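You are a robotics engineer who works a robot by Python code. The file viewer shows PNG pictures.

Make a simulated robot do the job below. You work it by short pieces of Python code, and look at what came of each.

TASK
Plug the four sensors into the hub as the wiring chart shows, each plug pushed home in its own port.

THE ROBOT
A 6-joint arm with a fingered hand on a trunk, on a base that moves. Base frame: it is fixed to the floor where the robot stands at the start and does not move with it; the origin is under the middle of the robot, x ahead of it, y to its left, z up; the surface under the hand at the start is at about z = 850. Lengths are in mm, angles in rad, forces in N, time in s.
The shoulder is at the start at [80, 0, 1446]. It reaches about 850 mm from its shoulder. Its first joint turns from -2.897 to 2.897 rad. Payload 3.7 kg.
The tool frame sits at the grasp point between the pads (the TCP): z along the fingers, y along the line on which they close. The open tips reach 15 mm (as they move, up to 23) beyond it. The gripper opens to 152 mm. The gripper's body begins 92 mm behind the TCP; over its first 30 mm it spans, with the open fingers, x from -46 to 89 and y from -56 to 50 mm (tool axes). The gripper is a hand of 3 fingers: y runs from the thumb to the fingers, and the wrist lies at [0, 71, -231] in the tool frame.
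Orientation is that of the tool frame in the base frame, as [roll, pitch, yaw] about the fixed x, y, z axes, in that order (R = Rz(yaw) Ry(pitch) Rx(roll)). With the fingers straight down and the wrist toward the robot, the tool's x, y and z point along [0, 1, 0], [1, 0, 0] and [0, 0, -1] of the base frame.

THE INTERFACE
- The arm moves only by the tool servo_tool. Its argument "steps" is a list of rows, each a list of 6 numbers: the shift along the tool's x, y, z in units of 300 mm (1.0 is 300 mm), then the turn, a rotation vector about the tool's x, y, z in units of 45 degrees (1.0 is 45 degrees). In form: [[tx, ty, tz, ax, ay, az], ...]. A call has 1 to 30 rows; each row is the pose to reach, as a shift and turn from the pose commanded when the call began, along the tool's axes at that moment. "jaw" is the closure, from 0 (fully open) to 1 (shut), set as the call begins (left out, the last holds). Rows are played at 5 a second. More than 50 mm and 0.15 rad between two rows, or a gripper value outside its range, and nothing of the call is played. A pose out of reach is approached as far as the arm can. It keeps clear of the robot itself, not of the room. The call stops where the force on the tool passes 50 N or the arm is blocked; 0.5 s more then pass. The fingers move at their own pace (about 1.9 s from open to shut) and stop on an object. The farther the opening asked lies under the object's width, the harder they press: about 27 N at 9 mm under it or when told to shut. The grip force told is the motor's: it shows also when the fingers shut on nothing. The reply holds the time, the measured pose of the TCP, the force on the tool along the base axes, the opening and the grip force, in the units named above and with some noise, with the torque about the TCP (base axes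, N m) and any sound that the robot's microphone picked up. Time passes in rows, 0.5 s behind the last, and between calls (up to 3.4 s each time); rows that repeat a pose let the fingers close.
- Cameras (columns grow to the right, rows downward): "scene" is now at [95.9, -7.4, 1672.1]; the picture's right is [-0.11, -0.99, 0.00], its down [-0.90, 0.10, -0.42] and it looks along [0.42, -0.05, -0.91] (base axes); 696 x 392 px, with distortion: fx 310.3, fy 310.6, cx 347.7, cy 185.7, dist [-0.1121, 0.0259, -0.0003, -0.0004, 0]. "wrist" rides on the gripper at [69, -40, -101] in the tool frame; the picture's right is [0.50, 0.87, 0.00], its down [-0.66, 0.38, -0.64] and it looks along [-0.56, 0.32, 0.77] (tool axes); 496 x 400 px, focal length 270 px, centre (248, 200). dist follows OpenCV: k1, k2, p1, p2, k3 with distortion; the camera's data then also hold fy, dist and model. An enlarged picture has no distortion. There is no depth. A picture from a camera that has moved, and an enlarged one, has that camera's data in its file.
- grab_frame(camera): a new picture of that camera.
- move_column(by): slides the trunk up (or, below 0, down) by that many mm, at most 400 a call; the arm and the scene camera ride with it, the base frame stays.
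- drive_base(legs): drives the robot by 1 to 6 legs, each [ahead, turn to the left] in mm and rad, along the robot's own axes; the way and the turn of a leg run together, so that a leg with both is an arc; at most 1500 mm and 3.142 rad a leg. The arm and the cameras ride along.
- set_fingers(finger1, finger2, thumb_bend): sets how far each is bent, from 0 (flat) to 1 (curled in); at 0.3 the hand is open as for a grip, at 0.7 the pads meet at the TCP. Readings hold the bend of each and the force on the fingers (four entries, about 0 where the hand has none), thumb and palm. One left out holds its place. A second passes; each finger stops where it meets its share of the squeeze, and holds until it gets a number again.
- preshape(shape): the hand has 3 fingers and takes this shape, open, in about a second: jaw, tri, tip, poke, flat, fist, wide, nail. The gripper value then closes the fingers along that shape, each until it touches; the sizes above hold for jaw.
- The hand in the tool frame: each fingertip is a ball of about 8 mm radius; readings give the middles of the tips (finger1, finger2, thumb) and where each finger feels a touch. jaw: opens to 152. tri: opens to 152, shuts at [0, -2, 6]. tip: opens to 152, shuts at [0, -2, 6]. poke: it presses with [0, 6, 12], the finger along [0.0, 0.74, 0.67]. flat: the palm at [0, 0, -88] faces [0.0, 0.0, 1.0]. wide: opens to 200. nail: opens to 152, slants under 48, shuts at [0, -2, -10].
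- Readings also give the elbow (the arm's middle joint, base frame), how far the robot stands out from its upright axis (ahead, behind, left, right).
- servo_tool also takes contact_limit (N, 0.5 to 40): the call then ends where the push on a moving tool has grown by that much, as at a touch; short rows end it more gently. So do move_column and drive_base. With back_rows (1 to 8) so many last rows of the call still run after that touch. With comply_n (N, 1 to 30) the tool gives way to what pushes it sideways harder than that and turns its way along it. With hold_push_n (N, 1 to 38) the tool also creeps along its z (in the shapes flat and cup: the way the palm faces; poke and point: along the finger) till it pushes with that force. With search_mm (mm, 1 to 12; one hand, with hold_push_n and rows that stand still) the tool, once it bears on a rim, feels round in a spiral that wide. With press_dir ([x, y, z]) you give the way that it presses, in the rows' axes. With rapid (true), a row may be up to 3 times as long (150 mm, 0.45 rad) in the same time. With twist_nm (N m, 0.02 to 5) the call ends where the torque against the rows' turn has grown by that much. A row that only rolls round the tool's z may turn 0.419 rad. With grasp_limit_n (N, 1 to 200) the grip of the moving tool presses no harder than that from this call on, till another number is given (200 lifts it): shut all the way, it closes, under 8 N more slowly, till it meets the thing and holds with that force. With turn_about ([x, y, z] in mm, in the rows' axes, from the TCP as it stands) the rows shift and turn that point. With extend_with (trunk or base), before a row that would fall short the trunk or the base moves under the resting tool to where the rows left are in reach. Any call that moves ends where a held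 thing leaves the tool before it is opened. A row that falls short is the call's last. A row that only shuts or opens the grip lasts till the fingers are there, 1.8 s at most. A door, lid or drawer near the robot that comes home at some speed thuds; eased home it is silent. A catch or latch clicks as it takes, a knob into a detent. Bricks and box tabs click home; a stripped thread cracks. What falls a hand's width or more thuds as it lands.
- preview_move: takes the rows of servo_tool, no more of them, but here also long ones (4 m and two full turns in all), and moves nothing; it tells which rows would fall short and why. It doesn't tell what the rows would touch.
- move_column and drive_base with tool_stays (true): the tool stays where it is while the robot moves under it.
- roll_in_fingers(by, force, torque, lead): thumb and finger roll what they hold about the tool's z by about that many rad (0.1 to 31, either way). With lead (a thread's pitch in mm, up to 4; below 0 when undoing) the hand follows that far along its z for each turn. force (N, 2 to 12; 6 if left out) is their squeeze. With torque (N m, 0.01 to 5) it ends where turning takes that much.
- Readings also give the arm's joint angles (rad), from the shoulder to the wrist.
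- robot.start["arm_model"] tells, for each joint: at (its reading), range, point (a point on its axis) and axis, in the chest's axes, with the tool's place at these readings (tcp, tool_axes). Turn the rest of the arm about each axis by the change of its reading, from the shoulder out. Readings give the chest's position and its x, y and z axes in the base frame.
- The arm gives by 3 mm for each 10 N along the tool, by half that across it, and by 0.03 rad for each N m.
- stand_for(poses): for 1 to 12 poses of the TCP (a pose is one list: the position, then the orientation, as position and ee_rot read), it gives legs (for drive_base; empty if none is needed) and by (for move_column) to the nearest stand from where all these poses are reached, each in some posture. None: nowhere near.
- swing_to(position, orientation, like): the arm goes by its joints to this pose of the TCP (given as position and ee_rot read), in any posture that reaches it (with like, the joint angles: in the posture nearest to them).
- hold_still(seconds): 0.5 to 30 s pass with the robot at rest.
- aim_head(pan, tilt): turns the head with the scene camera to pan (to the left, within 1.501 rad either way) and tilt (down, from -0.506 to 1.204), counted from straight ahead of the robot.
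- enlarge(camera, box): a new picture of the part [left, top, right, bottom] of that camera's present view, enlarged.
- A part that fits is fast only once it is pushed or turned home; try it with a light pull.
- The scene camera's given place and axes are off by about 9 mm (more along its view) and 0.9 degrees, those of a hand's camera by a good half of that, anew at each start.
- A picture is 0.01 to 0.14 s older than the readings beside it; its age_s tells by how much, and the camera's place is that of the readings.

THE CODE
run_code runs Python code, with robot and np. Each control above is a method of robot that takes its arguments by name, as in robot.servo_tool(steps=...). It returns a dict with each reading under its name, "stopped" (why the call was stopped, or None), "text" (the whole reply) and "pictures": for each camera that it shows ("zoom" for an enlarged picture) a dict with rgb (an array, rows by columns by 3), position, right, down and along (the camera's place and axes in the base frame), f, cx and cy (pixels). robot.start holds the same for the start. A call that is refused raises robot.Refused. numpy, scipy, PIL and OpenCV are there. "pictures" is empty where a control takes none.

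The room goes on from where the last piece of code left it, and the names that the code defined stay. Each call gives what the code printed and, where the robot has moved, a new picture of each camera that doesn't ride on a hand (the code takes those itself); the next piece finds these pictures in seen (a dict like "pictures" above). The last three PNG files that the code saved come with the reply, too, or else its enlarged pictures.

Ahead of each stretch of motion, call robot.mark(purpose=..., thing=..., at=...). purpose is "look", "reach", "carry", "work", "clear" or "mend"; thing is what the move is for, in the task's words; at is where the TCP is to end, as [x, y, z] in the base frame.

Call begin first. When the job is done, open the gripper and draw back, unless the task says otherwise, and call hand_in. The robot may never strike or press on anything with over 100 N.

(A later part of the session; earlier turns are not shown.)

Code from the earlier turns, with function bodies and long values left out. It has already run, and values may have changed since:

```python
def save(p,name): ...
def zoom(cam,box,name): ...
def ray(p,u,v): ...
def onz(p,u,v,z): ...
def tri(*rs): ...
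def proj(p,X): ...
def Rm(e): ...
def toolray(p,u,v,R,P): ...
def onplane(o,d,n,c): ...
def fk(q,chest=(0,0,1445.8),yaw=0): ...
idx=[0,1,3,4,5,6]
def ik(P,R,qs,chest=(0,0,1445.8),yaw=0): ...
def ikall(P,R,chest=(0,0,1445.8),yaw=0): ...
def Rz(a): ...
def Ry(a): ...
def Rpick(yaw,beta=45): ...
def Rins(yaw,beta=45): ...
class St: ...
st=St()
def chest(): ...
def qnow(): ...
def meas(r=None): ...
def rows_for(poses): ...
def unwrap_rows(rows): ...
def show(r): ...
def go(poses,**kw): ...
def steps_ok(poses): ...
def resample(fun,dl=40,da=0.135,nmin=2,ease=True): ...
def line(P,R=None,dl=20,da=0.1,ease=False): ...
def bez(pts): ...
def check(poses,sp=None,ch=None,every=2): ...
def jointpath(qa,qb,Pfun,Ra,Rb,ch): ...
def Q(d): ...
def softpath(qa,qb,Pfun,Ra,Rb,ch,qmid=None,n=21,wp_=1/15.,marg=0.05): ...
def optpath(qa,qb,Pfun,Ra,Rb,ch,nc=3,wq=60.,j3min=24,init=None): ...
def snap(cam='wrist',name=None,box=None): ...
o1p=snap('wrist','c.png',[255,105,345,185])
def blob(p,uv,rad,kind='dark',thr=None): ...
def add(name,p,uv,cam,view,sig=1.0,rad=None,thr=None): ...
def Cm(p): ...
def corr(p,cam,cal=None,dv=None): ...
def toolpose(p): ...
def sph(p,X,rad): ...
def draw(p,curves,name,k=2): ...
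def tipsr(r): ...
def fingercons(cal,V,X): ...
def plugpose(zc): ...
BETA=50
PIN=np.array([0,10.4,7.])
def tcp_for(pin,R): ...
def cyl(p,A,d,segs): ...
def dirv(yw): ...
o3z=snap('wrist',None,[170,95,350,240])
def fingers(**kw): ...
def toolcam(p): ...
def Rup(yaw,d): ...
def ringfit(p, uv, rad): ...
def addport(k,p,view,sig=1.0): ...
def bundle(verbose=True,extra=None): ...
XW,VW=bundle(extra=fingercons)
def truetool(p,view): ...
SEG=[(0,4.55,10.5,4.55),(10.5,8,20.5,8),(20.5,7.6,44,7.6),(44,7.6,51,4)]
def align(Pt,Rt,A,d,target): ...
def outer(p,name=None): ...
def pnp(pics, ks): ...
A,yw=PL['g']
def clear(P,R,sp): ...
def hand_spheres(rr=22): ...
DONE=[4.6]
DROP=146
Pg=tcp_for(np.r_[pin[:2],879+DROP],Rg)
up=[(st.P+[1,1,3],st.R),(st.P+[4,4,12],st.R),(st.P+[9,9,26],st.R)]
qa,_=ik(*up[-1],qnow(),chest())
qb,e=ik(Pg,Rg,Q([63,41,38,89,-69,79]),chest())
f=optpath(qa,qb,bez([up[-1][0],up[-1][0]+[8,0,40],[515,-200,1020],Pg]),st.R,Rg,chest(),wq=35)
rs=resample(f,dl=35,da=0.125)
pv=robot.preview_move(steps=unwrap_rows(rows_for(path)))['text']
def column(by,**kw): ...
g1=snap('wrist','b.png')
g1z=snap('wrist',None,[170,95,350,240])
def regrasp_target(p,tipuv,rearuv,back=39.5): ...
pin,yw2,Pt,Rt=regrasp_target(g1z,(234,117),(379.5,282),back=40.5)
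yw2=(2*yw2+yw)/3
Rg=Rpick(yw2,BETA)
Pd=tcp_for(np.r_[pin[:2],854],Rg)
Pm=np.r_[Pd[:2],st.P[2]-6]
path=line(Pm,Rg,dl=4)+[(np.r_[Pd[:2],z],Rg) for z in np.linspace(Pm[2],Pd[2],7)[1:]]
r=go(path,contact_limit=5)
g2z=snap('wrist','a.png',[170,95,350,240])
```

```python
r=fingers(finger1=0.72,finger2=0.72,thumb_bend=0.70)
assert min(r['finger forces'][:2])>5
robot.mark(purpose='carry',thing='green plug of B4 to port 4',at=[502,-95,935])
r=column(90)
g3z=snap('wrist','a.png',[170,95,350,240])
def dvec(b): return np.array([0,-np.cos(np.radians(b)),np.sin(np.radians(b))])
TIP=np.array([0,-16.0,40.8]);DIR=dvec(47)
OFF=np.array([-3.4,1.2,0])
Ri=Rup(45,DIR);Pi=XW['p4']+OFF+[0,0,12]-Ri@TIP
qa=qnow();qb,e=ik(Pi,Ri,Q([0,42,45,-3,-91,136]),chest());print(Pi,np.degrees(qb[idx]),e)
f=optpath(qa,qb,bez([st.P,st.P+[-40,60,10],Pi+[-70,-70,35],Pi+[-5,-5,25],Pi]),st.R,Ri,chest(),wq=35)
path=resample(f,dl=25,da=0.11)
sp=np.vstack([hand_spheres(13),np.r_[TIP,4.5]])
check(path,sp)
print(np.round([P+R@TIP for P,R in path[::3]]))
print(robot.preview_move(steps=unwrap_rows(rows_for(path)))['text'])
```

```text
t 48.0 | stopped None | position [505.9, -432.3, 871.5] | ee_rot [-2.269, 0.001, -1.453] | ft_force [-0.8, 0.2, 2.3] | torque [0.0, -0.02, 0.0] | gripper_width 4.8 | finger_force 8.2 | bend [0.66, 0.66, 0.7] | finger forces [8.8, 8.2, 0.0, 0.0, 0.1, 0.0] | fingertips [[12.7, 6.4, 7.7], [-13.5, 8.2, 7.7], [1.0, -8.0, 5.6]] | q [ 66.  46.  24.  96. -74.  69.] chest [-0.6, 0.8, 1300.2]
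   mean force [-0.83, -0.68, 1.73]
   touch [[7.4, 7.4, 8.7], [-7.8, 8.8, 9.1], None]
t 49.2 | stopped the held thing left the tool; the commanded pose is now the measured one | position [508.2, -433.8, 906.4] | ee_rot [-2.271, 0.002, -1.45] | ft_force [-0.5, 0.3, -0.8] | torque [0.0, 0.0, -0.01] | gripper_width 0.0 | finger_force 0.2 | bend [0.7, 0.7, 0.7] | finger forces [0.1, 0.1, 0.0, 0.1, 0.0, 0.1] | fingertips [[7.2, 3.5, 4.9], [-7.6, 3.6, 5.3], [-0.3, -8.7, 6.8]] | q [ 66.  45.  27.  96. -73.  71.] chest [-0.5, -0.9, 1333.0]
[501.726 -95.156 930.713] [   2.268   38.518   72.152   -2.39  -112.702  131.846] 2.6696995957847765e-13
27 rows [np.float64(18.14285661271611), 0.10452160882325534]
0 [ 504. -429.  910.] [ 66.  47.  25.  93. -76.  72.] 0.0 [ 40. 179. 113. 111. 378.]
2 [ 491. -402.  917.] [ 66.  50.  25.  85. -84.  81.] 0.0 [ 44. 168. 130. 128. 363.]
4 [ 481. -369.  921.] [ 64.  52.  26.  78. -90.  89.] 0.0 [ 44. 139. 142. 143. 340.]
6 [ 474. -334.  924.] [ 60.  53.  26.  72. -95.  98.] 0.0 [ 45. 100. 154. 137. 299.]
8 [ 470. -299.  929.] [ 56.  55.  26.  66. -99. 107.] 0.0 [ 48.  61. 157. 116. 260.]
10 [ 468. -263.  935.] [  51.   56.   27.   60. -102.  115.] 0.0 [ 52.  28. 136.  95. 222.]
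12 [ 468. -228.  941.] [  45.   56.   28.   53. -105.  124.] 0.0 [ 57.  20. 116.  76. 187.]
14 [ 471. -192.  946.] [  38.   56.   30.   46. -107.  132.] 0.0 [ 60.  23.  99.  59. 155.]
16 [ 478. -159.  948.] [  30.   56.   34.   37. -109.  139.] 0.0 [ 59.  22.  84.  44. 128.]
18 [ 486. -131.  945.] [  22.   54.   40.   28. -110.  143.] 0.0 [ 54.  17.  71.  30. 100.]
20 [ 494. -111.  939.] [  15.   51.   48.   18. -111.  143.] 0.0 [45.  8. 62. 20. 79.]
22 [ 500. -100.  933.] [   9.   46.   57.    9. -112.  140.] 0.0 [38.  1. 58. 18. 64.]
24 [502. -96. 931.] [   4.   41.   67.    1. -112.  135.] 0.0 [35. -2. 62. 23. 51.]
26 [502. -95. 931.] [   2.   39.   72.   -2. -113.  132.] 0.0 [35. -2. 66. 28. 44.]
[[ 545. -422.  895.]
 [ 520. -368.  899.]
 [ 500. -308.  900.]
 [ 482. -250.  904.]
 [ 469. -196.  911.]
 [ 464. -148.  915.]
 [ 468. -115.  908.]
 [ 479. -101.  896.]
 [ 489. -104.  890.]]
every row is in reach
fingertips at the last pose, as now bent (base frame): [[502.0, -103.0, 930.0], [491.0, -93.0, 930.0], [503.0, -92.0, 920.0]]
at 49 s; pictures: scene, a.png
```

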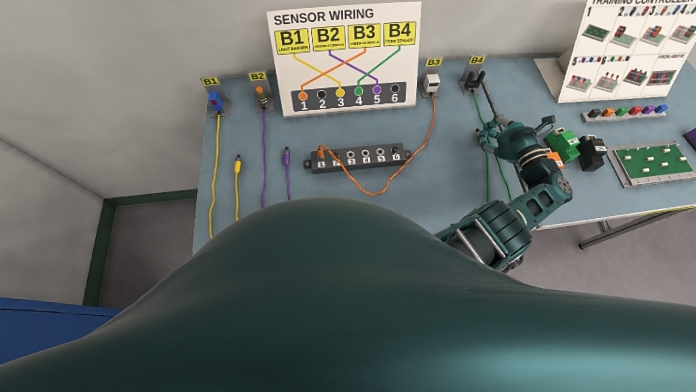

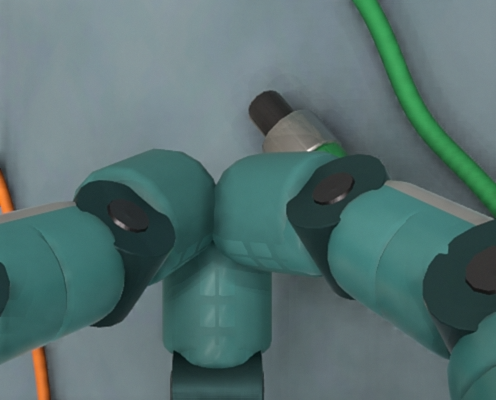

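```python
g3=snap('wrist','b.png');g3z2=snap('wrist',None,[235,110,375,250]);g3s=snap('scene','c.png',[455,100,545,175])
pc=corr(g3z,'w');Pt,Rt=toolpose(g3z);print(Pt,st.P)
for zc in (855,858):
    print(zc,onz(pc,269,109,zc))
# stereo on the tip, the earlier view against the one on the bench
print(tri(ray(corr(g1z,'w'),234,117),ray(corr(g2z,'w'),157.5,128)))
print(tri(ray(corr(o1p,'w'),150,100),ray(corr(o3z,'w'),162,123)))
for p,uv,tips in ((g2z,(157.5,128),0),(o3z,(162,123),0)):
    tc=toolcam(p)
    for x in (-1,0,1):
        A_=onplane(*ray(tc,*uv),[1,0,0],x);print(x,A_,'g',A_[1]*.766+A_[2]*.643)
A3=onz(pc,269,109,857);draw(g3z2,cyl(corr(g3z2,'w'),A3,dirv(yw2),SEG),'a.png')
```

```text
[ 508.856 -435.375  905.901] [ 508.2 -433.8  906.4]
855 [ 550.564 -434.34   855.   ]
858 [ 548.844 -435.896  858.   ]
(array([ 553.594, -421.029,  845.258]), [np.float64(0.09796709410295262), np.float64(0.09796709410286115)])
(array([ 516.774, -306.234,  854.278]), [np.float64(1.045133626586674), np.float64(1.045133626586663)])
-1 [ -1.   -13.76  38.78] g 14.395434074122427
0 [  0.    -14.142  36.79 ] g 12.823592437729348
1 [  1.    -14.523  34.8  ] g 11.251750801336241
-1 [ -1.    -12.89   41.805] g 17.006770444044697
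0 [  0.    -13.284  39.772] g 15.397890135718244
1 [  1.    -13.678  37.739] g 13.789009827391757
at 49 s; pictures: b.png, c.png, a.png
```

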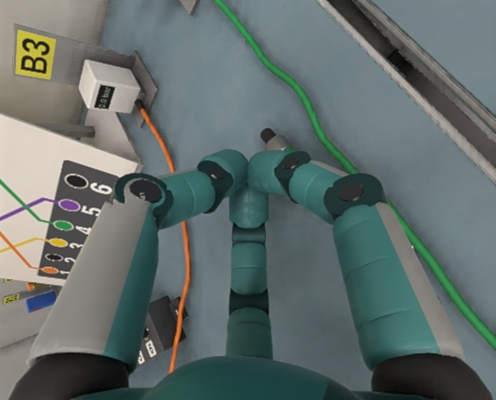

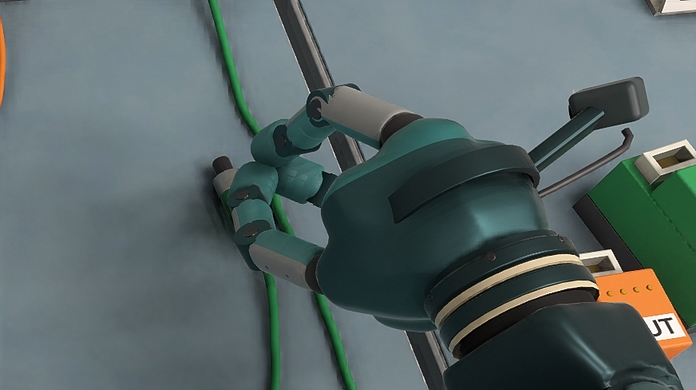

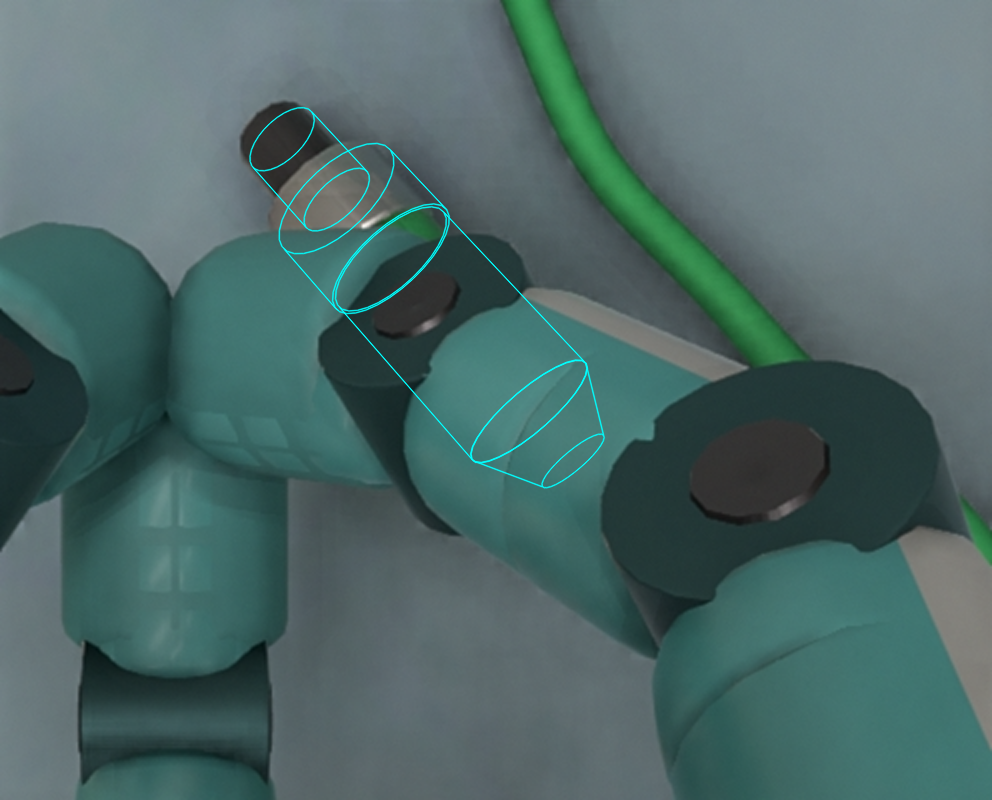

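```python
robot.mark(purpose='mend',thing='pick the green plug up again',at=[507,-437,870])
BETA=46
A3=onz(corr(g3z2,'w'),139,69,857.5);print(A3)
pin=A3-40.5*dirv(yw2);Rg=Rpick(yw2,BETA)
Pn=tcp_for(np.r_[pin[:2],905],Rg);print(Pn)
for h in (1305,1300):
    q,e=ik(tcp_for(np.r_[pin[:2],850],Rg),Rg,qnow(),(0,0,h));print(h,np.degrees(q[idx]).round(),e)
Pn[2]=st.P[2]+12
r=go(line(Pn,Rg,dl=5,da=0.03)+[(Pn,Rg)],jaw=0.815)
r=column(-30)
g4=snap('wrist','b.png');g4z=snap('wrist',None,[170,95,350,240])
draw(g4z,cyl(corr(g4z,'w'),A3,dirv(yw2),SEG),'a.png');print(toolpose(g4)[0],st.P)
```

```text
[ 549.715 -435.301  857.5  ]
[ 511.691 -439.981  917.344]
1305 [ 65.  51.  13.  94. -71.  64.] 4.321964983682006
1300 [ 65.  52.  13.  94. -71.  65.] 2.4556180101849656
t 50.1 | stopped None | position [509.6, -438.3, 920.0] | ee_rot [-2.337, -0.002, -1.451] | ft_force [0.0, 0.5, 0.6] | torque [0.01, -0.02, 0.01] | gripper_width 27.0 | finger_force 0.1 | bend [0.63, 0.63, 0.63] | finger forces [0.0, 0.1, 0.1, 0.0, 0.0, 0.1] | fingertips [[18.8, 10.5, 5.9], [-19.4, 10.8, 5.9], [-0.5, -21.7, 5.8]] | q [ 65.  44.  36.  89. -72.  80.] chest [1.0, -0.7, 1332.2]
   joints allow a turn about the tool's z of [1.047, -0.175]
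t 51.1 | stopped None | position [508.6, -438.2, 890.5] | ee_rot [-2.335, -0.004, -1.451] | ft_force [0.3, -0.3, -0.4] | torque [-0.01, -0.02, 0.0] | gripper_width 27.6 | finger_force 0.1 | bend [0.63, 0.63, 0.63] | finger forces [0.0, 0.1, 0.1, 0.0, 0.0, 0.0] | fingertips [[18.8, 10.5, 5.9], [-19.4, 10.8, 5.9], [-0.5, -21.7, 5.8]] | q [ 65.  43.  36.  89. -72.  80.] chest [-0.4, 0.2, 1303.6]
[ 509.285 -438.096  890.089] [ 511.691 -439.981  888.4  ]
at 51 s; pictures: scene, b.png, a.png
```

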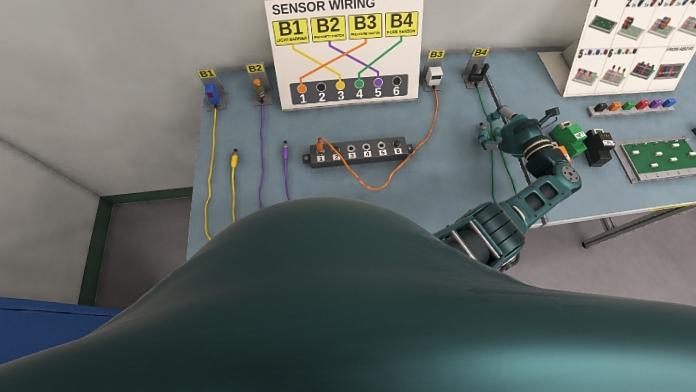

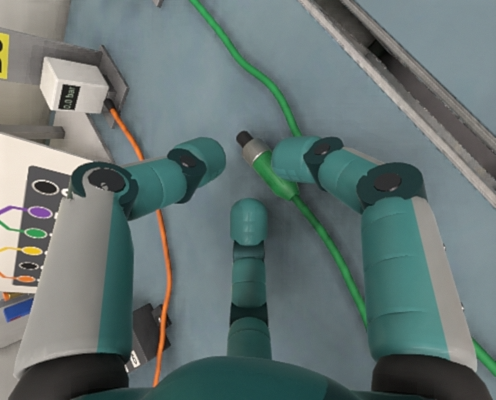

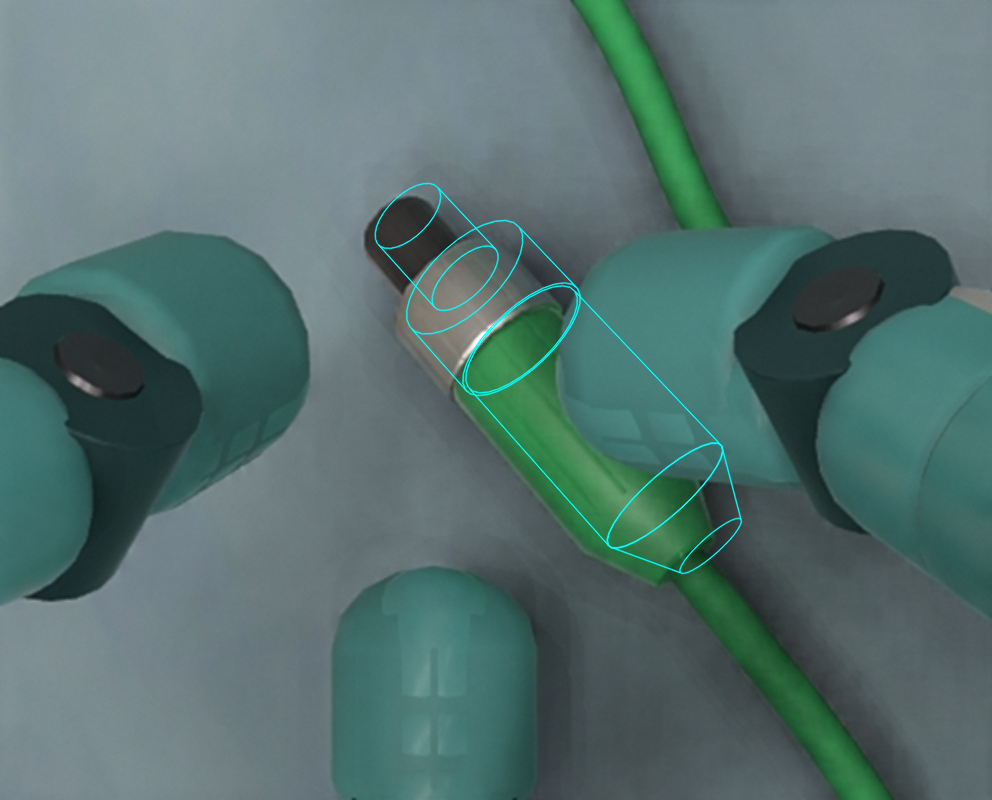

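```python
pin,yw3,Pt,Rt=regrasp_target(g4z,(199.5,114),(342,279.5),back=39.5)
Rg=Rpick((2*yw3+yw2)/3,BETA)
Pd=tcp_for(np.r_[pin[:2],870],Rg);Pd[:2]+=(st.P-Pt)[:2]+[0,0.7];Pd[2]=st.P[2]-2;print(Pd,st.P)
r=go(line(Pd,Rg,dl=3))
r=column(-22,contact_limit=5)
g5z=snap('wrist','a.png',[170,95,350,240])
print('tips',[meas()[0]+meas()[1]@np.array(t) for t in r['fingertips']])
r=fingers(finger1=0.72,finger2=0.72,thumb_bend=0.67)
g6z=snap('wrist','b.png',[170,95,350,240])
```

```text
plug [ 549.181 -434.016  858.426] [ 499.679 -438.731  858.426] 49.72593408883744 yaw 5.441030311518061
[ 515.076 -438.658  886.4  ] [ 511.691 -439.981  888.4  ]
t 51.9 | stopped None | position [515.7, -436.3, 888.6] | ee_rot [-2.336, -0.003, -1.468] | ft_force [0.1, 0.3, -0.8] | torque [0.0, -0.03, -0.01] | gripper_width 27.6 | finger_force 0.0 | bend [0.63, 0.63, 0.63] | finger forces [0.0, 0.0, 0.0, 0.0, 0.0, 0.0] | fingertips [[18.8, 10.5, 5.9], [-19.4, 10.8, 5.9], [-0.5, -21.7, 5.8]] | q [ 64.  42.  38.  89. -70.  81.] chest [0.0, 0.3, 1303.6]
   joints allow a turn about the tool's z of [1.047, -0.175]
t 53.9 | stopped the force on the tool changed by as much as was asked; the commanded pose is now the measured one | position [513.3, -440.0, 873.6] | ee_rot [-2.331, -0.012, -1.47] | ft_force [0.7, -0.8, 2.4] | torque [-0.05, -0.02, 0.0] | gripper_width 26.6 | finger_force 0.1 | bend [0.63, 0.63, 0.63] | finger forces [0.0, 0.0, 0.1, 0.0, 0.0, 0.1] | fingertips [[17.7, 11.4, 6.1], [-19.4, 10.8, 5.9], [-0.5, -21.7, 5.8]] | q [ 65.  42.  39.  89. -70.  81.] chest [-0.7, -0.4, 1284.5]
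tips [array([ 511.679, -458.103,  861.348]), array([ 508.212, -421.16 ,  861.476]), array([ 532.294, -437.435,  885.322])]
t 55.0 | stopped None | position [514.6, -439.8, 875.5] | ee_rot [-2.329, -0.01, -1.471] | ft_force [0.2, -0.3, 3.9] | torque [0.0, 0.0, -0.01] | gripper_width 8.2 | finger_force 7.9 | bend [0.67, 0.67, 0.67] | finger forces [7.5, 7.8, 0.1, 0.0, 0.1, 0.0] | fingertips [[10.4, 6.1, 7.3], [-11.0, 7.4, 7.9], [-0.3, -14.2, 6.2]] | q [ 65.  43.  39.  89. -70.  81.] chest [-1.0, -0.3, 1284.5]
   mean force [-0.45, -0.02, 1.98]
   touch [[5.6, 9.3, 12.8], [-5.4, 9.7, 11.3], None]
at 55 s; pictures: scene, a.png, b.png
```

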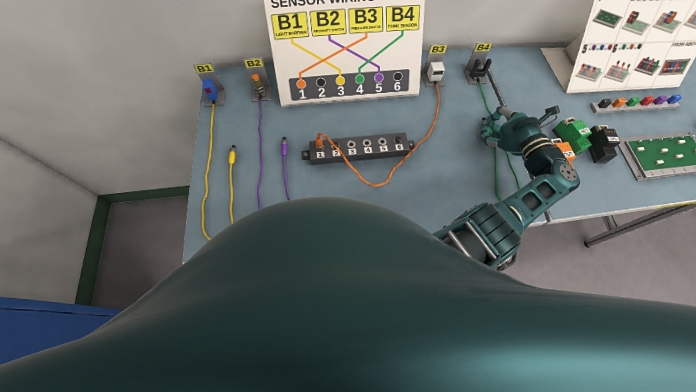

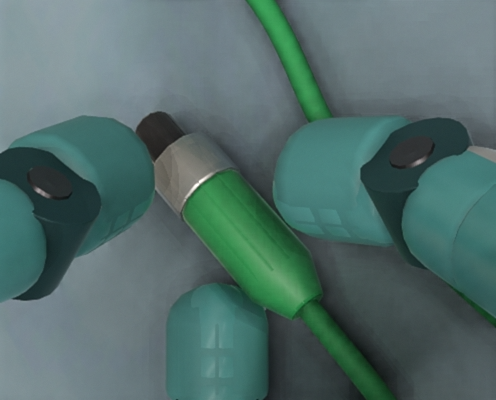

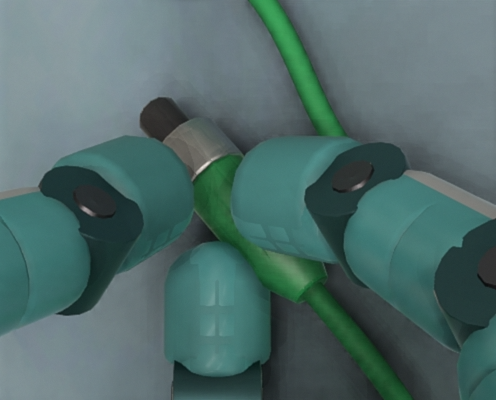

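```python
st.P=np.array([514.0,-439.9,873.6]);st.R=Rg
Pa=st.P.copy()
r=go([(Pa+[0,0,-1.5*i],st.R) for i in range(1,9)],contact_limit=22)
g7z=snap('wrist','a.png',[170,95,350,240])
print('tips',[meas()[0]+meas()[1]@np.array(t) for t in r['fingertips']])
```

```text
t 57.0 | stopped None | position [514.6, -439.0, 873.3] | ee_rot [-2.318, -0.016, -1.468] | ft_force [-1.9, 2.6, 20.1] | torque [0.08, 0.04, 0.03] | gripper_width 7.5 | finger_force 18.3 | bend [0.68, 0.67, 0.67] | finger forces [16.0, 20.6, 0.1, 0.0, 0.0, 0.0] | fingertips [[9.4, 6.3, 6.9], [-10.6, 6.0, 7.2], [-0.3, -14.2, 6.2]] | q [ 65.  45.  33.  91. -70.  77.] chest [-2.2, 2.5, 1285.3]
   touch [[6.2, 8.5, 10.1], [-7.9, 7.8, 9.6], None]
   joints allow a turn about the tool's z of [1.047, 0.0]
tips [array([ 516.356, -448.417,  864.141]), array([ 514.726, -428.482,  863.837]), array([ 528.683, -437.146,  879.498])]
at 57 s; pictures: scene, a.png
```

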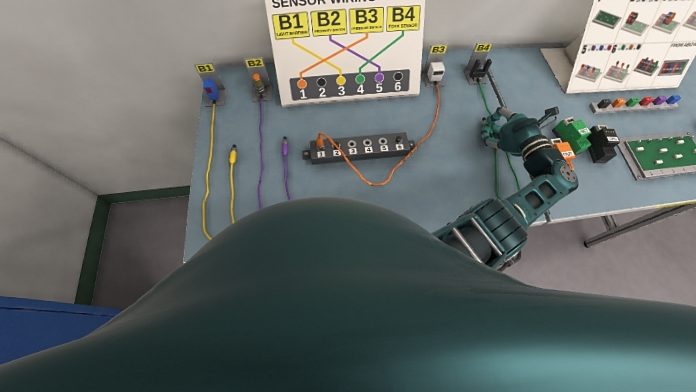

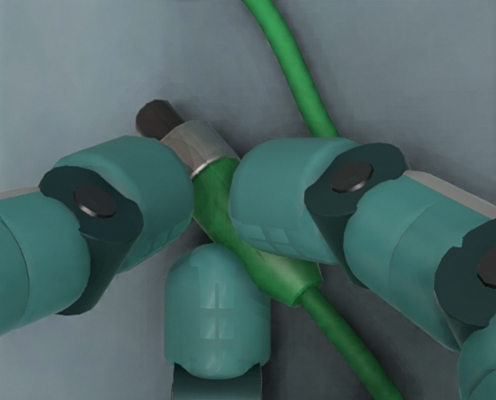

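```python
left=Rz(6)@[0,1,0]
path=[(Pa+[0,0,z],st.R) for z in (-8,-4,-0.5)]+[(Pa+[0,0,0]+left*d,st.R) for d in (3,6,9,12)]
r=go(path)
g8z=snap('wrist','a.png',[170,95,350,240])
r=fingers(finger1=0.632,finger2=0.632)
Pa=st.P.copy()
r=go([(Pa+[0,0,-1.5*i],st.R) for i in range(1,9)],contact_limit=6)
g9z=snap('wrist','b.png',[170,95,350,240])
print('tips',[meas()[0]+meas()[1]@np.array(t) for t in r['fingertips']])
```

```text
t 58.8 | stopped None | position [513.1, -428.0, 875.0] | ee_rot [-2.331, -0.012, -1.47] | ft_force [-0.8, -2.3, 3.4] | torque [-0.05, 0.0, -0.04] | gripper_width 8.1 | finger_force 7.0 | bend [0.67, 0.67, 0.67] | finger forces [9.1, 6.2, 0.0, 0.0, 0.0, 0.1] | fingertips [[10.3, 6.3, 6.7], [-10.6, 6.0, 7.2], [-0.3, -14.2, 6.2]] | q [ 64.  39.  46.  88. -69.  85.] chest [-0.0, -0.1, 1285.7]
   touch [[5.6, 8.1, 11.5], [-5.9, 8.3, 11.0], None]
   joints allow a turn about the tool's z of [1.047, -0.349]
t 60.0 | stopped None | position [513.6, -426.8, 873.0] | ee_rot [-2.333, -0.009, -1.466] | ft_force [-0.5, 1.0, 0.2] | torque [0.01, 0.0, 0.01] | gripper_width 16.3 | finger_force 0.1 | bend [0.63, 0.63, 0.67] | finger forces [0.1, 0.0, 0.1, 0.1, 0.0, 0.1] | fingertips [[17.7, 10.6, 7.3], [-17.8, 9.7, 6.1], [0.2, -14.2, 6.7]] | q [ 64.  39.  46.  88. -69.  85.] chest [0.5, 0.0, 1285.7]
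   mean force [-0.12, -0.81, 1.05]
t 61.8 | stopped stopped in row 6: the force on the tool changed by as much as was asked; the commanded pose now lies on the row's line, as far along as the tool got | position [514.3, -426.5, 872.4] | ee_rot [-2.322, -0.01, -1.468] | ft_force [-0.1, -0.3, 2.7] | torque [0.01, 0.02, -0.03] | gripper_width 16.7 | finger_force 1.6 | bend [0.63, 0.63, 0.67] | finger forces [0.4, 2.6, 0.0, 0.1, 0.0, 0.0] | fingertips [[19.4, 10.9, 6.7], [-18.7, 10.5, 7.4], [0.2, -14.2, 6.7]] | q [ 64.  39.  44.  89. -70.  84.] chest [0.1, 0.2, 1285.7]
   touch [[15.0, 15.0, 16.7], [-15.7, 15.2, 16.1], None]
   joints allow a turn about the tool's z of [1.047, -0.349]
   stopped in row 6 the force on the tool changed by as much as was asked; the commanded pose now lies on the row's line, as far along as the tool got
tips [array([ 513.774, -446.182,  860.055]), array([ 510.645, -408.207,  859.489]), array([ 528.826, -425.144,  878.207])]
at 62 s; pictures: scene, a.png, b.png
```

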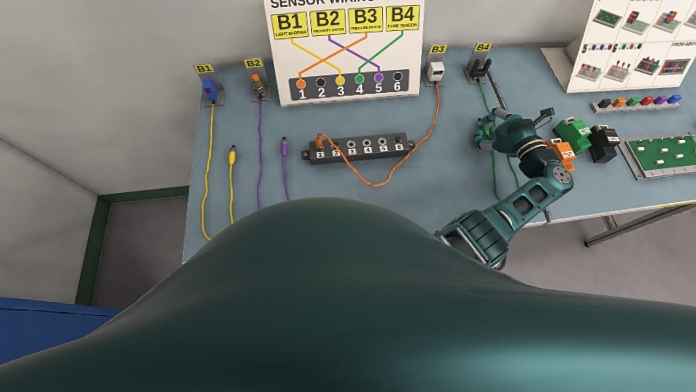

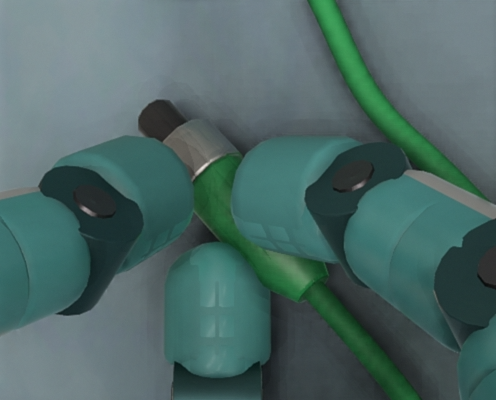

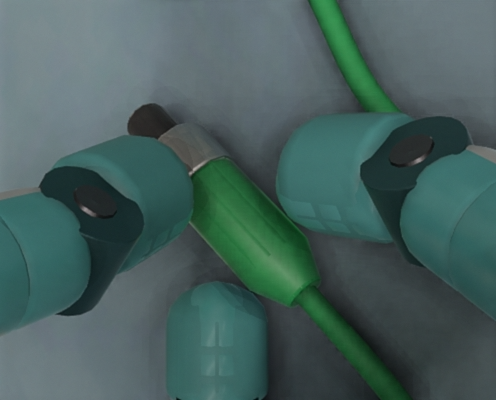

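```python
st.P=np.array([Pa[0],Pa[1],871.2]);st.R=Rg
Pa=st.P.copy()
r=go([(Pa+[0,0,-2.0],st.R)])
r=fingers(finger1=0.72,finger2=0.72)
g10z=snap('wrist','a.png',[170,95,350,240])
print('tips',[meas()[0]+meas()[1]@np.array(t) for t in r['fingertips']])
```

```text
t 62.6 | stopped stopped in row 1: the held thing left the tool; the commanded pose is now the measured one | position [514.2, -426.4, 872.4] | ee_rot [-2.332, -0.007, -1.467] | ft_force [1.4, 0.7, 1.3] | torque [0.0, -0.04, -0.03] | gripper_width 16.5 | finger_force 0.3 | bend [0.63, 0.62, 0.67] | finger forces [0.0, 1.1, 0.0, 0.1, 0.0, 0.1] | fingertips [[18.7, 11.1, 6.0], [-20.1, 10.9, 5.9], [0.2, -14.2, 6.7]] | q [ 64.  39.  45.  88. -70.  85.] chest [-2.0, -1.4, 1285.3]
   touch [None, [-16.2, 15.3, 16.0], None]
   joints allow a turn about the tool's z of [1.047, -0.349]
   stopped in row 1 the held thing left the tool; the commanded pose is now the measured one
t 63.6 | stopped None | position [511.9, -426.8, 873.3] | ee_rot [-2.332, -0.007, -1.467] | ft_force [-1.2, -0.3, 0.5] | torque [0.04, 0.03, 0.01] | gripper_width 7.0 | finger_force 8.2 | bend [0.68, 0.64, 0.67] | finger forces [7.5, 8.9, 0.0, 0.0, 0.1, 0.1] | fingertips [[8.6, 5.0, 7.6], [-15.5, 8.8, 8.9], [0.1, -14.3, 6.1]] | q [ 64.  39.  45.  88. -70.  85.] chest [-2.5, -1.0, 1285.3]
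   mean force [-0.38, 0.27, 1.11]
   touch [[3.2, 6.9, 8.9], [-9.8, 9.0, 10.7], None]
tips [array([ 514.84 , -435.202,  864.498]), array([ 510.675, -411.432,  860.681]), array([ 526.11 , -425.377,  879.446])]
at 64 s; pictures: scene, a.png
```

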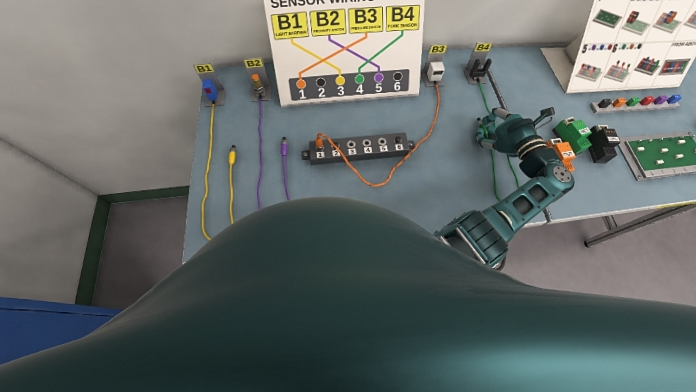

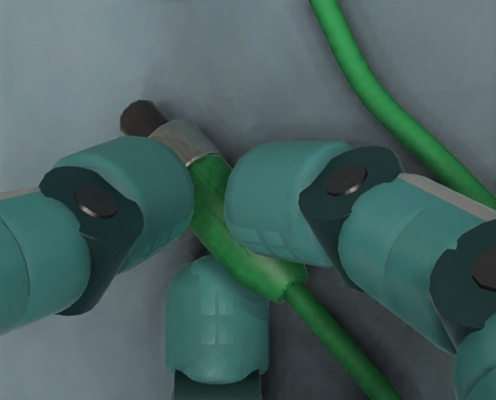

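```python
for L in st.log:
    if L['stopped'] and 'left the tool' in L['stopped']: print(L['t'],L['shape'],L['bend'],L.get('heard'))
r=fingers(finger1=0.622,finger2=0.622)
g11z=snap('wrist',None,[170,95,350,240]);g11=snap('wrist','b.png')
tc=toolcam(g11z)
def ong(p,uv,gv,beta):
    b=np.radians(beta);return onplane(*ray(toolcam(p),*uv),[0,np.sin(b),np.cos(b)],gv)
gv=(meas()[0][2]+toolpose(g11z)[0][2])/2-857.8;print(gv)
save(g11z,'a.png')
```

```text
49.2 fingers [0.7, 0.7, 0.7] None
62.6 fingers [0.63, 0.62, 0.67] None
t 64.9 | stopped None | position [512.0, -425.8, 872.3] | ee_rot [-2.332, -0.006, -1.466] | ft_force [-1.4, 1.3, 2.2] | torque [0.03, 0.05, -0.02] | gripper_width 17.3 | finger_force 0.9 | bend [0.62, 0.65, 0.67] | finger forces [0.7, 1.8, 0.0, 0.0, 0.0, 0.0] | fingertips [[20.4, 11.7, 7.0], [-12.3, 7.5, 10.0], [0.4, -14.0, 7.0]] | q [ 64.  39.  45.  88. -70.  85.] chest [0.1, 1.3, 1285.4]
   mean force [-0.51, -0.09, 2.91]
   touch [[16.2, 15.4, 16.7], [-11.1, 12.0, 19.0], None]
14.772151418661224
at 65 s; pictures: scene, b.png, a.png
```

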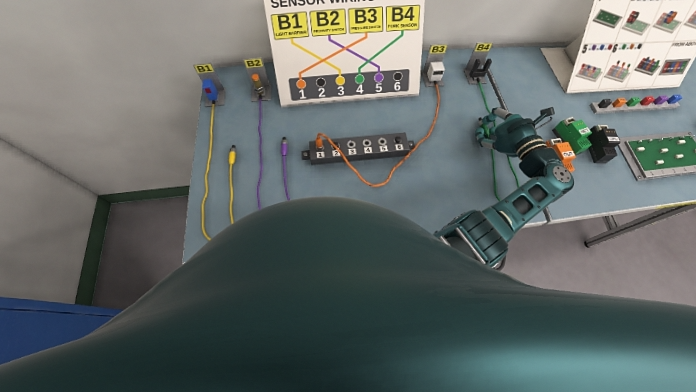

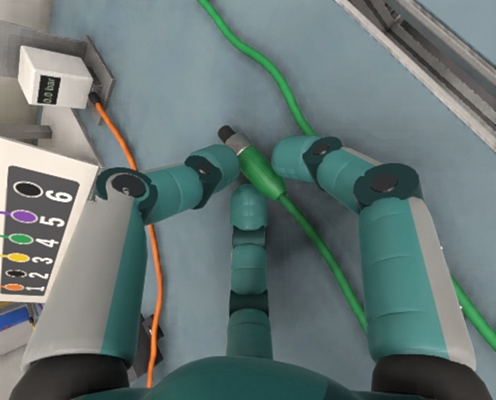

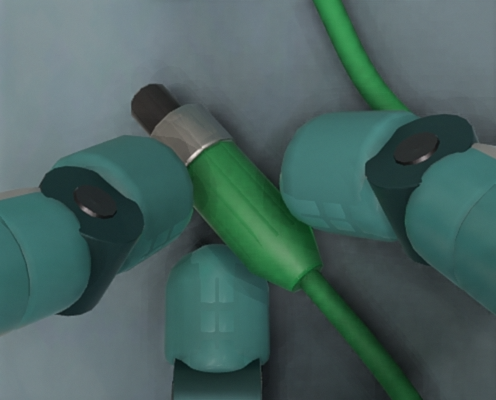

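```python
st.P=np.array([512.8,-426.4,872.4]);st.R=Rg
Pa=st.P.copy()
r=go([(Pa+[0,0,3],st.R)]+[(Pa+[0,0,5],st.R)]*3,jaw=0.845)
g12z=snap('wrist','a.png',[170,95,350,240])
gv=(meas()[0][2]+toolpose(g12z)[0][2]+st.P[2])/3-857.8;print(gv)
```

```text
t 66.5 | stopped None | position [513.7, -427.2, 877.1] | ee_rot [-2.332, -0.007, -1.467] | ft_force [0.2, 0.5, 1.0] | torque [-0.04, 0.0, 0.04] | gripper_width 22.0 | finger_force 0.1 | bend [0.63, 0.63, 0.64] | finger forces [0.0, 0.1, 0.0, 0.0, 0.0, 0.0] | fingertips [[18.0, 9.3, 7.0], [-17.9, 10.3, 7.1], [0.6, -20.2, 7.4]] | q [ 64.  39.  47.  88. -70.  86.] chest [-0.9, 0.4, 1285.9]
   mean force [0.24, -0.29, -0.11]
   joints allow a turn about the tool's z of [1.047, -0.349]
19.48083640304833
at 67 s; pictures: scene, a.png
```

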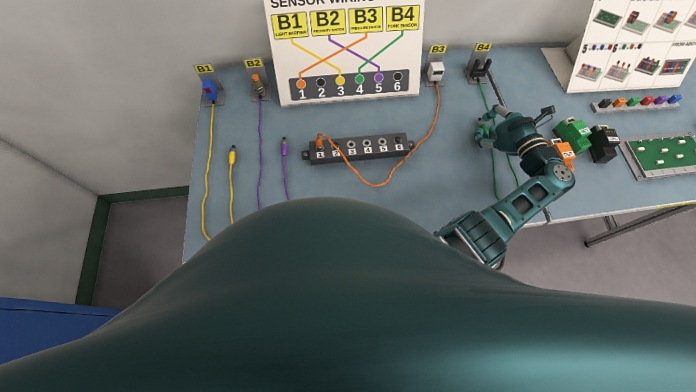

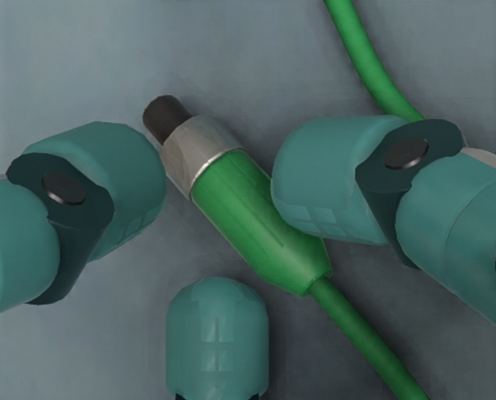

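```python
def plug_in_tool(p,tipuv,rearuv,gv,beta):
    A=ong(p,tipuv,gv,beta);B=ong(p,rearuv,gv,beta);b=np.radians(beta);pv=np.array([0,-np.cos(b),np.sin(b)])
    d=(A-B);L=np.linalg.norm(d);d/=L;yaw=-np.degrees(np.arctan2(d[0],d@pv))
    C=(A+B)/2-d*(39.5-25.2);off=C-PIN
    print('tip',A,'rear',B,'len',round(L,1),'yaw err',round(yaw,1),'x off',round(off[0],1),'ahead',round(off@pv,1));return off[0],off@pv,yaw
ex,ea,ey=plug_in_tool(g12z,(163.5,115),(318.5,283),gv,BETA)
Rn_=Rz(ey*0.7)@st.R
fwd=st.R@dvec(BETA);Pd=st.P+st.R@PIN+st.R[:,0]*ex+fwd*ea-Rn_@PIN;print(Pd-st.P)
path=[(Pd+[0,0,-0.5],Rn_)]+[(Pd+[0,0,-z],Rn_) for z in (2,3.5,5,6.5,8,9.5,11)]
r=go(path,contact_limit=5)
st.P=np.r_[Pd[:2],st.P[2]];st.R=Rn_
g13z=snap('wrist','a.png',[170,95,350,240])
print('tips',[meas()[0]+meas()[1]@np.array(t) for t in r['fingertips']])
```

```text
tip [  0.729 -13.44   41.961] rear [ 1.705 20.968  6.331] len 49.5 yaw err 1.1 x off 1.5 ahead 2.6
[ 2.784 -1.186  0.   ]
t 68.8 | stopped stopped in row 8: the force on the tool changed by as much as was asked; the commanded pose now lies on the row's line, as far along as the tool got | position [516.9, -428.3, 870.6] | ee_rot [-2.333, -0.007, -1.454] | ft_force [-0.2, 0.1, 2.1] | torque [0.02, -0.01, -0.04] | gripper_width 22.9 | finger_force 0.1 | bend [0.64, 0.64, 0.64] | finger forces [0.1, 1.5, 0.1, 0.1, 0.0, 0.1] | fingertips [[17.9, 9.9, 6.0], [-17.0, 9.7, 6.6], [0.6, -20.2, 7.4]] | q [ 64.  41.  41.  89. -70.  82.] chest [-1.2, 0.8, 1285.9]
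   touch [None, [-14.4, 14.7, 14.2], None]
   joints allow a turn about the tool's z of [1.047, -0.175]
   stopped in row 8 the force on the tool changed by as much as was asked; the commanded pose now lies on the row's line, as far along as the tool got
tips [array([ 516.516, -446.447,  859.422]), array([ 513.017, -411.721,  858.908]), array([ 536.132, -426.581,  880.105])]
at 69 s; pictures: scene, a.png
```

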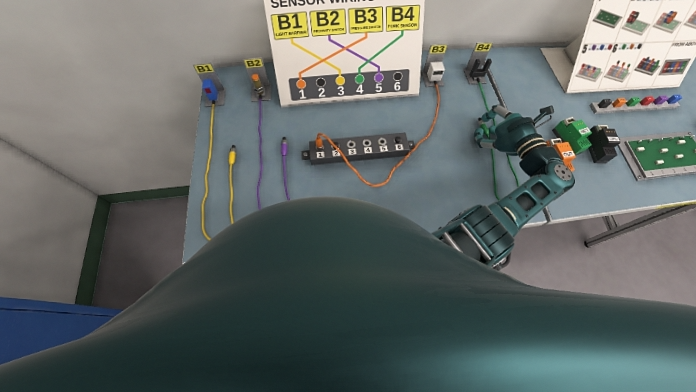

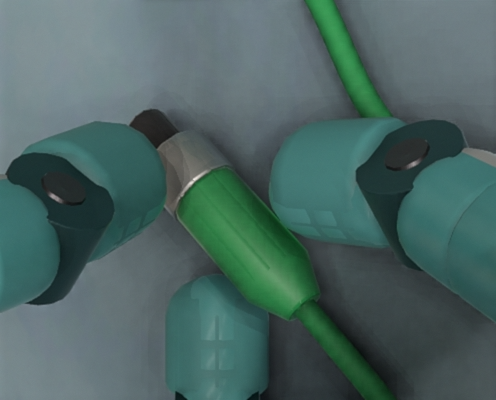

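```python
r=fingers(finger1=0.685,finger2=0.685,thumb_bend=0.672)
g14z=snap('wrist','a.png',[170,95,350,240])
print('tips',[meas()[0]+meas()[1]@np.array(t) for t in r['fingertips']])
```

```text
t 69.9 | stopped None | position [516.5, -429.9, 873.1] | ee_rot [-2.332, -0.009, -1.453] | ft_force [-1.2, -1.5, 4.8] | torque [0.03, -0.04, -0.03] | gripper_width 7.6 | finger_force 10.8 | bend [0.68, 0.64, 0.67] | finger forces [8.3, 12.9, 0.1, 0.0, 0.0, 0.0] | fingertips [[9.9, 5.9, 6.2], [-15.0, 9.5, 8.8], [-0.2, -14.1, 6.6]] | q [ 64.  41.  41.  89. -70.  82.] chest [0.2, 0.6, 1285.8]
   mean force [-0.7, 0.23, 3.01]
   touch [[5.5, 6.8, 8.0], [-9.8, 9.4, 13.2], None]
tips [array([ 518.089, -439.758,  864.641]), array([ 514.57 , -415.142,  860.017]), array([ 530.875, -427.946,  878.754])]
at 70 s; pictures: scene, a.png
```

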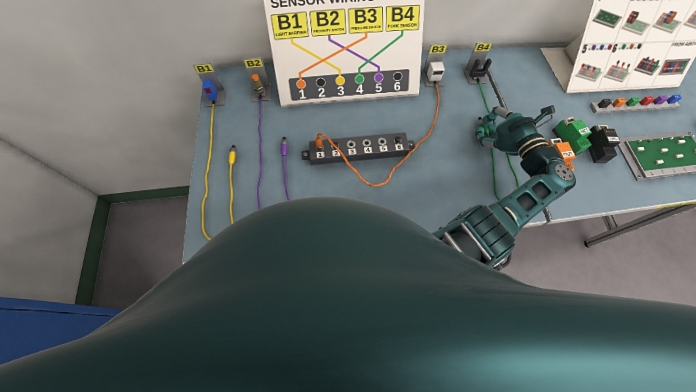

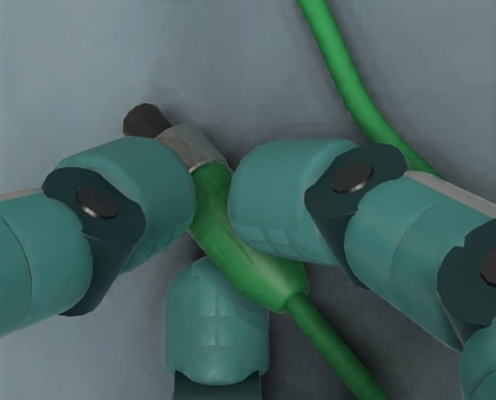

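```python
robot.mark(purpose='carry',thing='green plug of B4 to port 4',at=[502,-95,935])
Pa=st.P.copy()
r=go([(Pa+[0,0,z],st.R) for z in (2,5,9,13,16,16)])
g15z=snap('wrist','a.png',[170,95,350,240])
```

```text
t 71.5 | stopped stopped in row 6: the held thing left the tool; the commanded pose is now the measured one | position [515.8, -428.5, 884.4] | ee_rot [-2.333, -0.007, -1.452] | ft_force [-0.2, 0.0, -1.2] | torque [-0.03, 0.0, -0.02] | gripper_width 8.6 | finger_force 0.0 | bend [0.67, 0.68, 0.67] | finger forces [0.0, 0.0, 0.0, 0.0, 0.1, 0.1] | fingertips [[11.6, 7.5, 6.9], [-9.5, 4.9, 7.5], [-0.2, -14.1, 6.6]] | q [ 64.  40.  47.  87. -70.  87.] chest [-1.0, -0.1, 1285.3]
   joints allow a turn about the tool's z of [1.047, -0.349]
   stopped in row 6 the held thing left the tool; the commanded pose is now the measured one
at 72 s; pictures: scene, a.png
```

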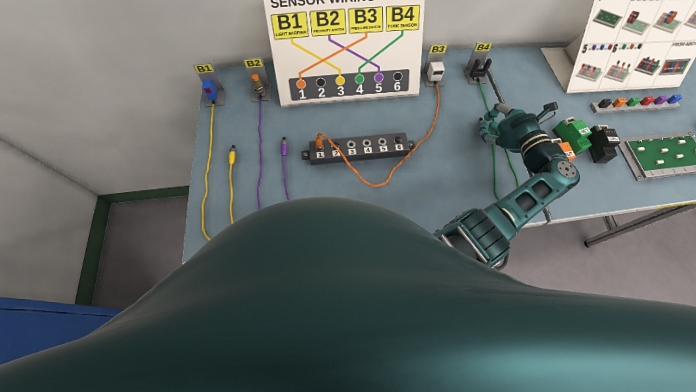

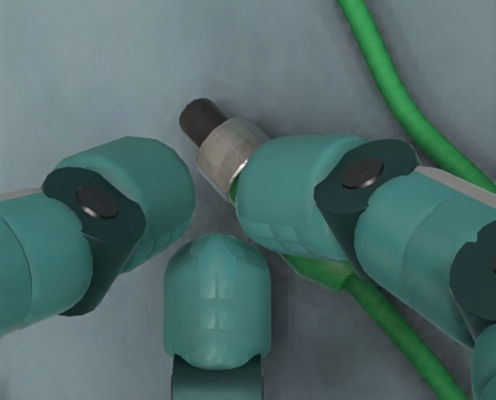

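```python
robot.mark(purpose='mend',thing='pick the green plug up with the nails',at=[517,-433,868])
BETA=30
yawg=np.degrees(st.r['ee_rot'][2])+90;print(yawg)
Rg=Rpick(yawg,BETA);Pn=st.P+[-2,-4,22]
path=line(Pn,Rg,dl=8,da=0.07);check(path)
r=go(path)
r=robot.preshape(shape='nail');st.r=r;st.log.append(r);show(r)
r=go([(Pn+[0,0,-z],Rg) for z in (0,0,1,2,4,6,8,10,12,14,15)],jaw=0.835)
g16=snap('wrist','b.png');g16z=snap('wrist','a.png',[150,95,350,256]);g16s=snap('scene','c.png',[462,95,552,170])
```

```text
6.806528147004471
5 rows [np.float64(4.489988864128819), 0.0570158498623083]
0 [ 515. -429.  889.] [ 63.  40.  49.  83. -70.  92.] 0.0 [ 17. 171. 118. 114. 371.]
2 [ 515. -431.  898.] [ 62.  41.  54.  74. -71. 101.] 0.0 [ 26. 174. 121. 114. 373.]
4 [ 514. -432.  906.] [ 60.  43.  57.  65. -72. 108.] 0.0 [ 36. 177. 124. 110. 374.]
t 73.0 | stopped None | position [512.4, -433.8, 908.0] | ee_rot [-2.617, 0.001, -1.454] | ft_force [0.0, -0.4, -0.4] | torque [0.02, 0.01, -0.01] | gripper_width 8.3 | finger_force 0.0 | bend [0.68, 0.69, 0.67] | finger forces [0.0, 0.0, 0.1, 0.0, 0.0, 0.0] | fingertips [[10.9, 6.1, 6.0], [-9.5, 4.9, 7.5], [-0.2, -14.1, 6.6]] | q [ 60.  43.  57.  65. -72. 108.] chest [-0.9, 0.0, 1285.3]
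   joints allow a turn about the tool's z of [0.873, -0.698]
t 73.9 | stopped None | position [514.0, -431.9, 906.7] | ee_rot [-2.615, 0.001, -1.454] | ft_force [0.6, 0.5, -0.2] | torque [0.0, 0.03, -0.01] | gripper_width 142.1 | finger_force 0.1 | bend [0.31, 0.31, 0.33] | finger forces [0.0, 0.0, 0.0, 0.1, 0.0, 0.0] | fingertips [[70.4, 40.3, 6.9], [-71.3, 41.3, 7.5], [0.0, -84.3, 6.2]] | q [ 61.  43.  58.  65. -72. 108.] chest [-1.0, -0.1, 1285.3]
t 78.4 | stopped None | position [515.0, -430.7, 892.8] | ee_rot [-2.615, 0.001, -1.454] | ft_force [-0.3, 0.2, -0.2] | torque [0.02, 0.02, 0.03] | gripper_width 25.6 | finger_force 0.1 | bend [0.7, 0.7, 0.55] | finger forces [0.0, 0.1, 0.0, 0.0, 0.0, 0.0] | fingertips [[18.2, 10.7, -10.5], [-17.5, 10.0, -9.6], [0.6, -20.5, -9.5]] | q [ 60.  43.  55.  66. -71. 105.] chest [-1.0, -0.1, 1285.3]
   joints allow a turn about the tool's z of [0.873, -0.524]
at 78 s; pictures: scene, b.png, a.png, c.png
```

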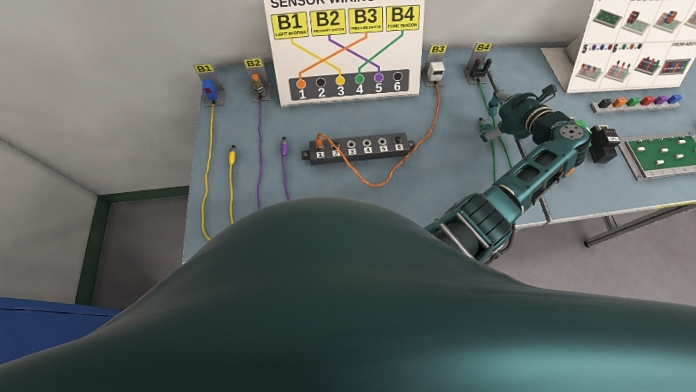

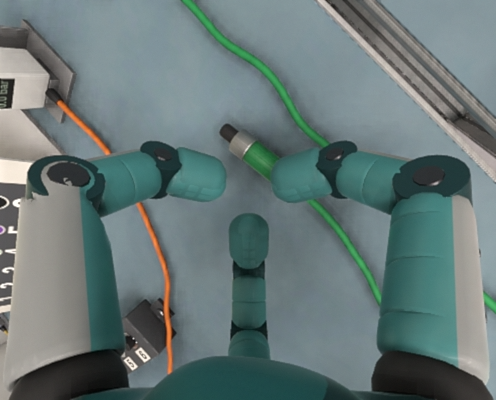

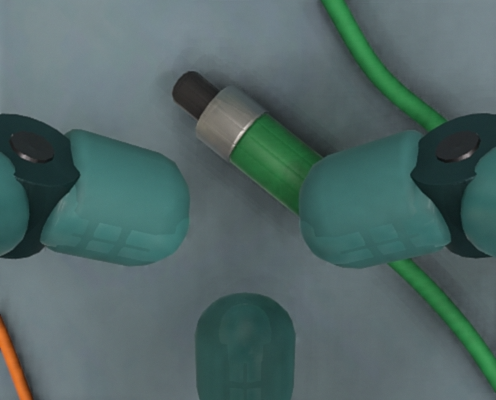

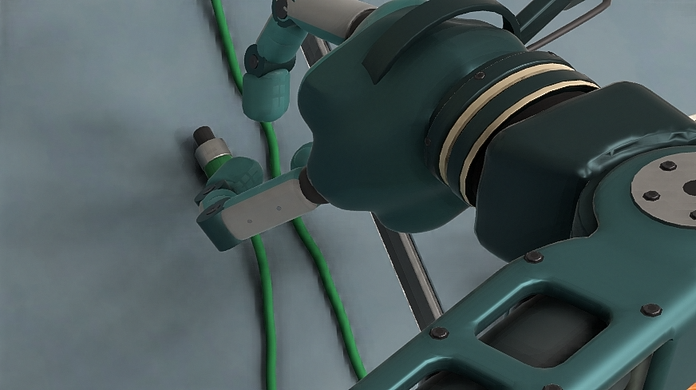

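```python
print('DIP nail',onplane(*ray(toolcam(g16z),31,147),[1,0,0],10),'PIP',onplane(*ray(toolcam(g16),66,173),[1,0,0],11))
print('DIP jaw r22',onplane(*ray(toolcam(g4z),50,184),[1,0,0],10),'DIP jaw r14',onplane(*ray(toolcam(g6z),94,201),[1,0,0],10),'DIP jaw r8',onplane(*ray(toolcam(g3z),127,215),[1,0,0],10))
g16t=snap('wrist','a.png',[130,130,240,220])
tc=toolcam(g16t)
cur=[(sph(tc,np.array([0,-20.6,-10.]),8),(255,0,0))]
draw(g16t,cur,'a.png')
g16f=snap('wrist','b.png',[205,200,295,350])
gv=(meas()[0][2]+toolpose(g16z)[0][2]+st.P[2])/3-857.8;print(gv)
print(ong(g16z,(191,91),gv,30),ong(g16z,(415,281),gv,30),ong(g16z,(460,330),gv+3,30))
```

```text
DIP nail [ 10.    -42.207 -15.602] PIP [ 11.    -61.691 -43.097]
DIP jaw r22 [ 10.    -32.698 -13.159] DIP jaw r14 [ 10.    -26.154 -12.45 ] DIP jaw r8 [ 10.    -20.991 -12.191]
35.06587146352581
[ -0.391 -14.844  49.061] [-0.513 45.735 14.085] [-4.152 60.939  8.772]
at 78 s; pictures: a.png, b.png
```

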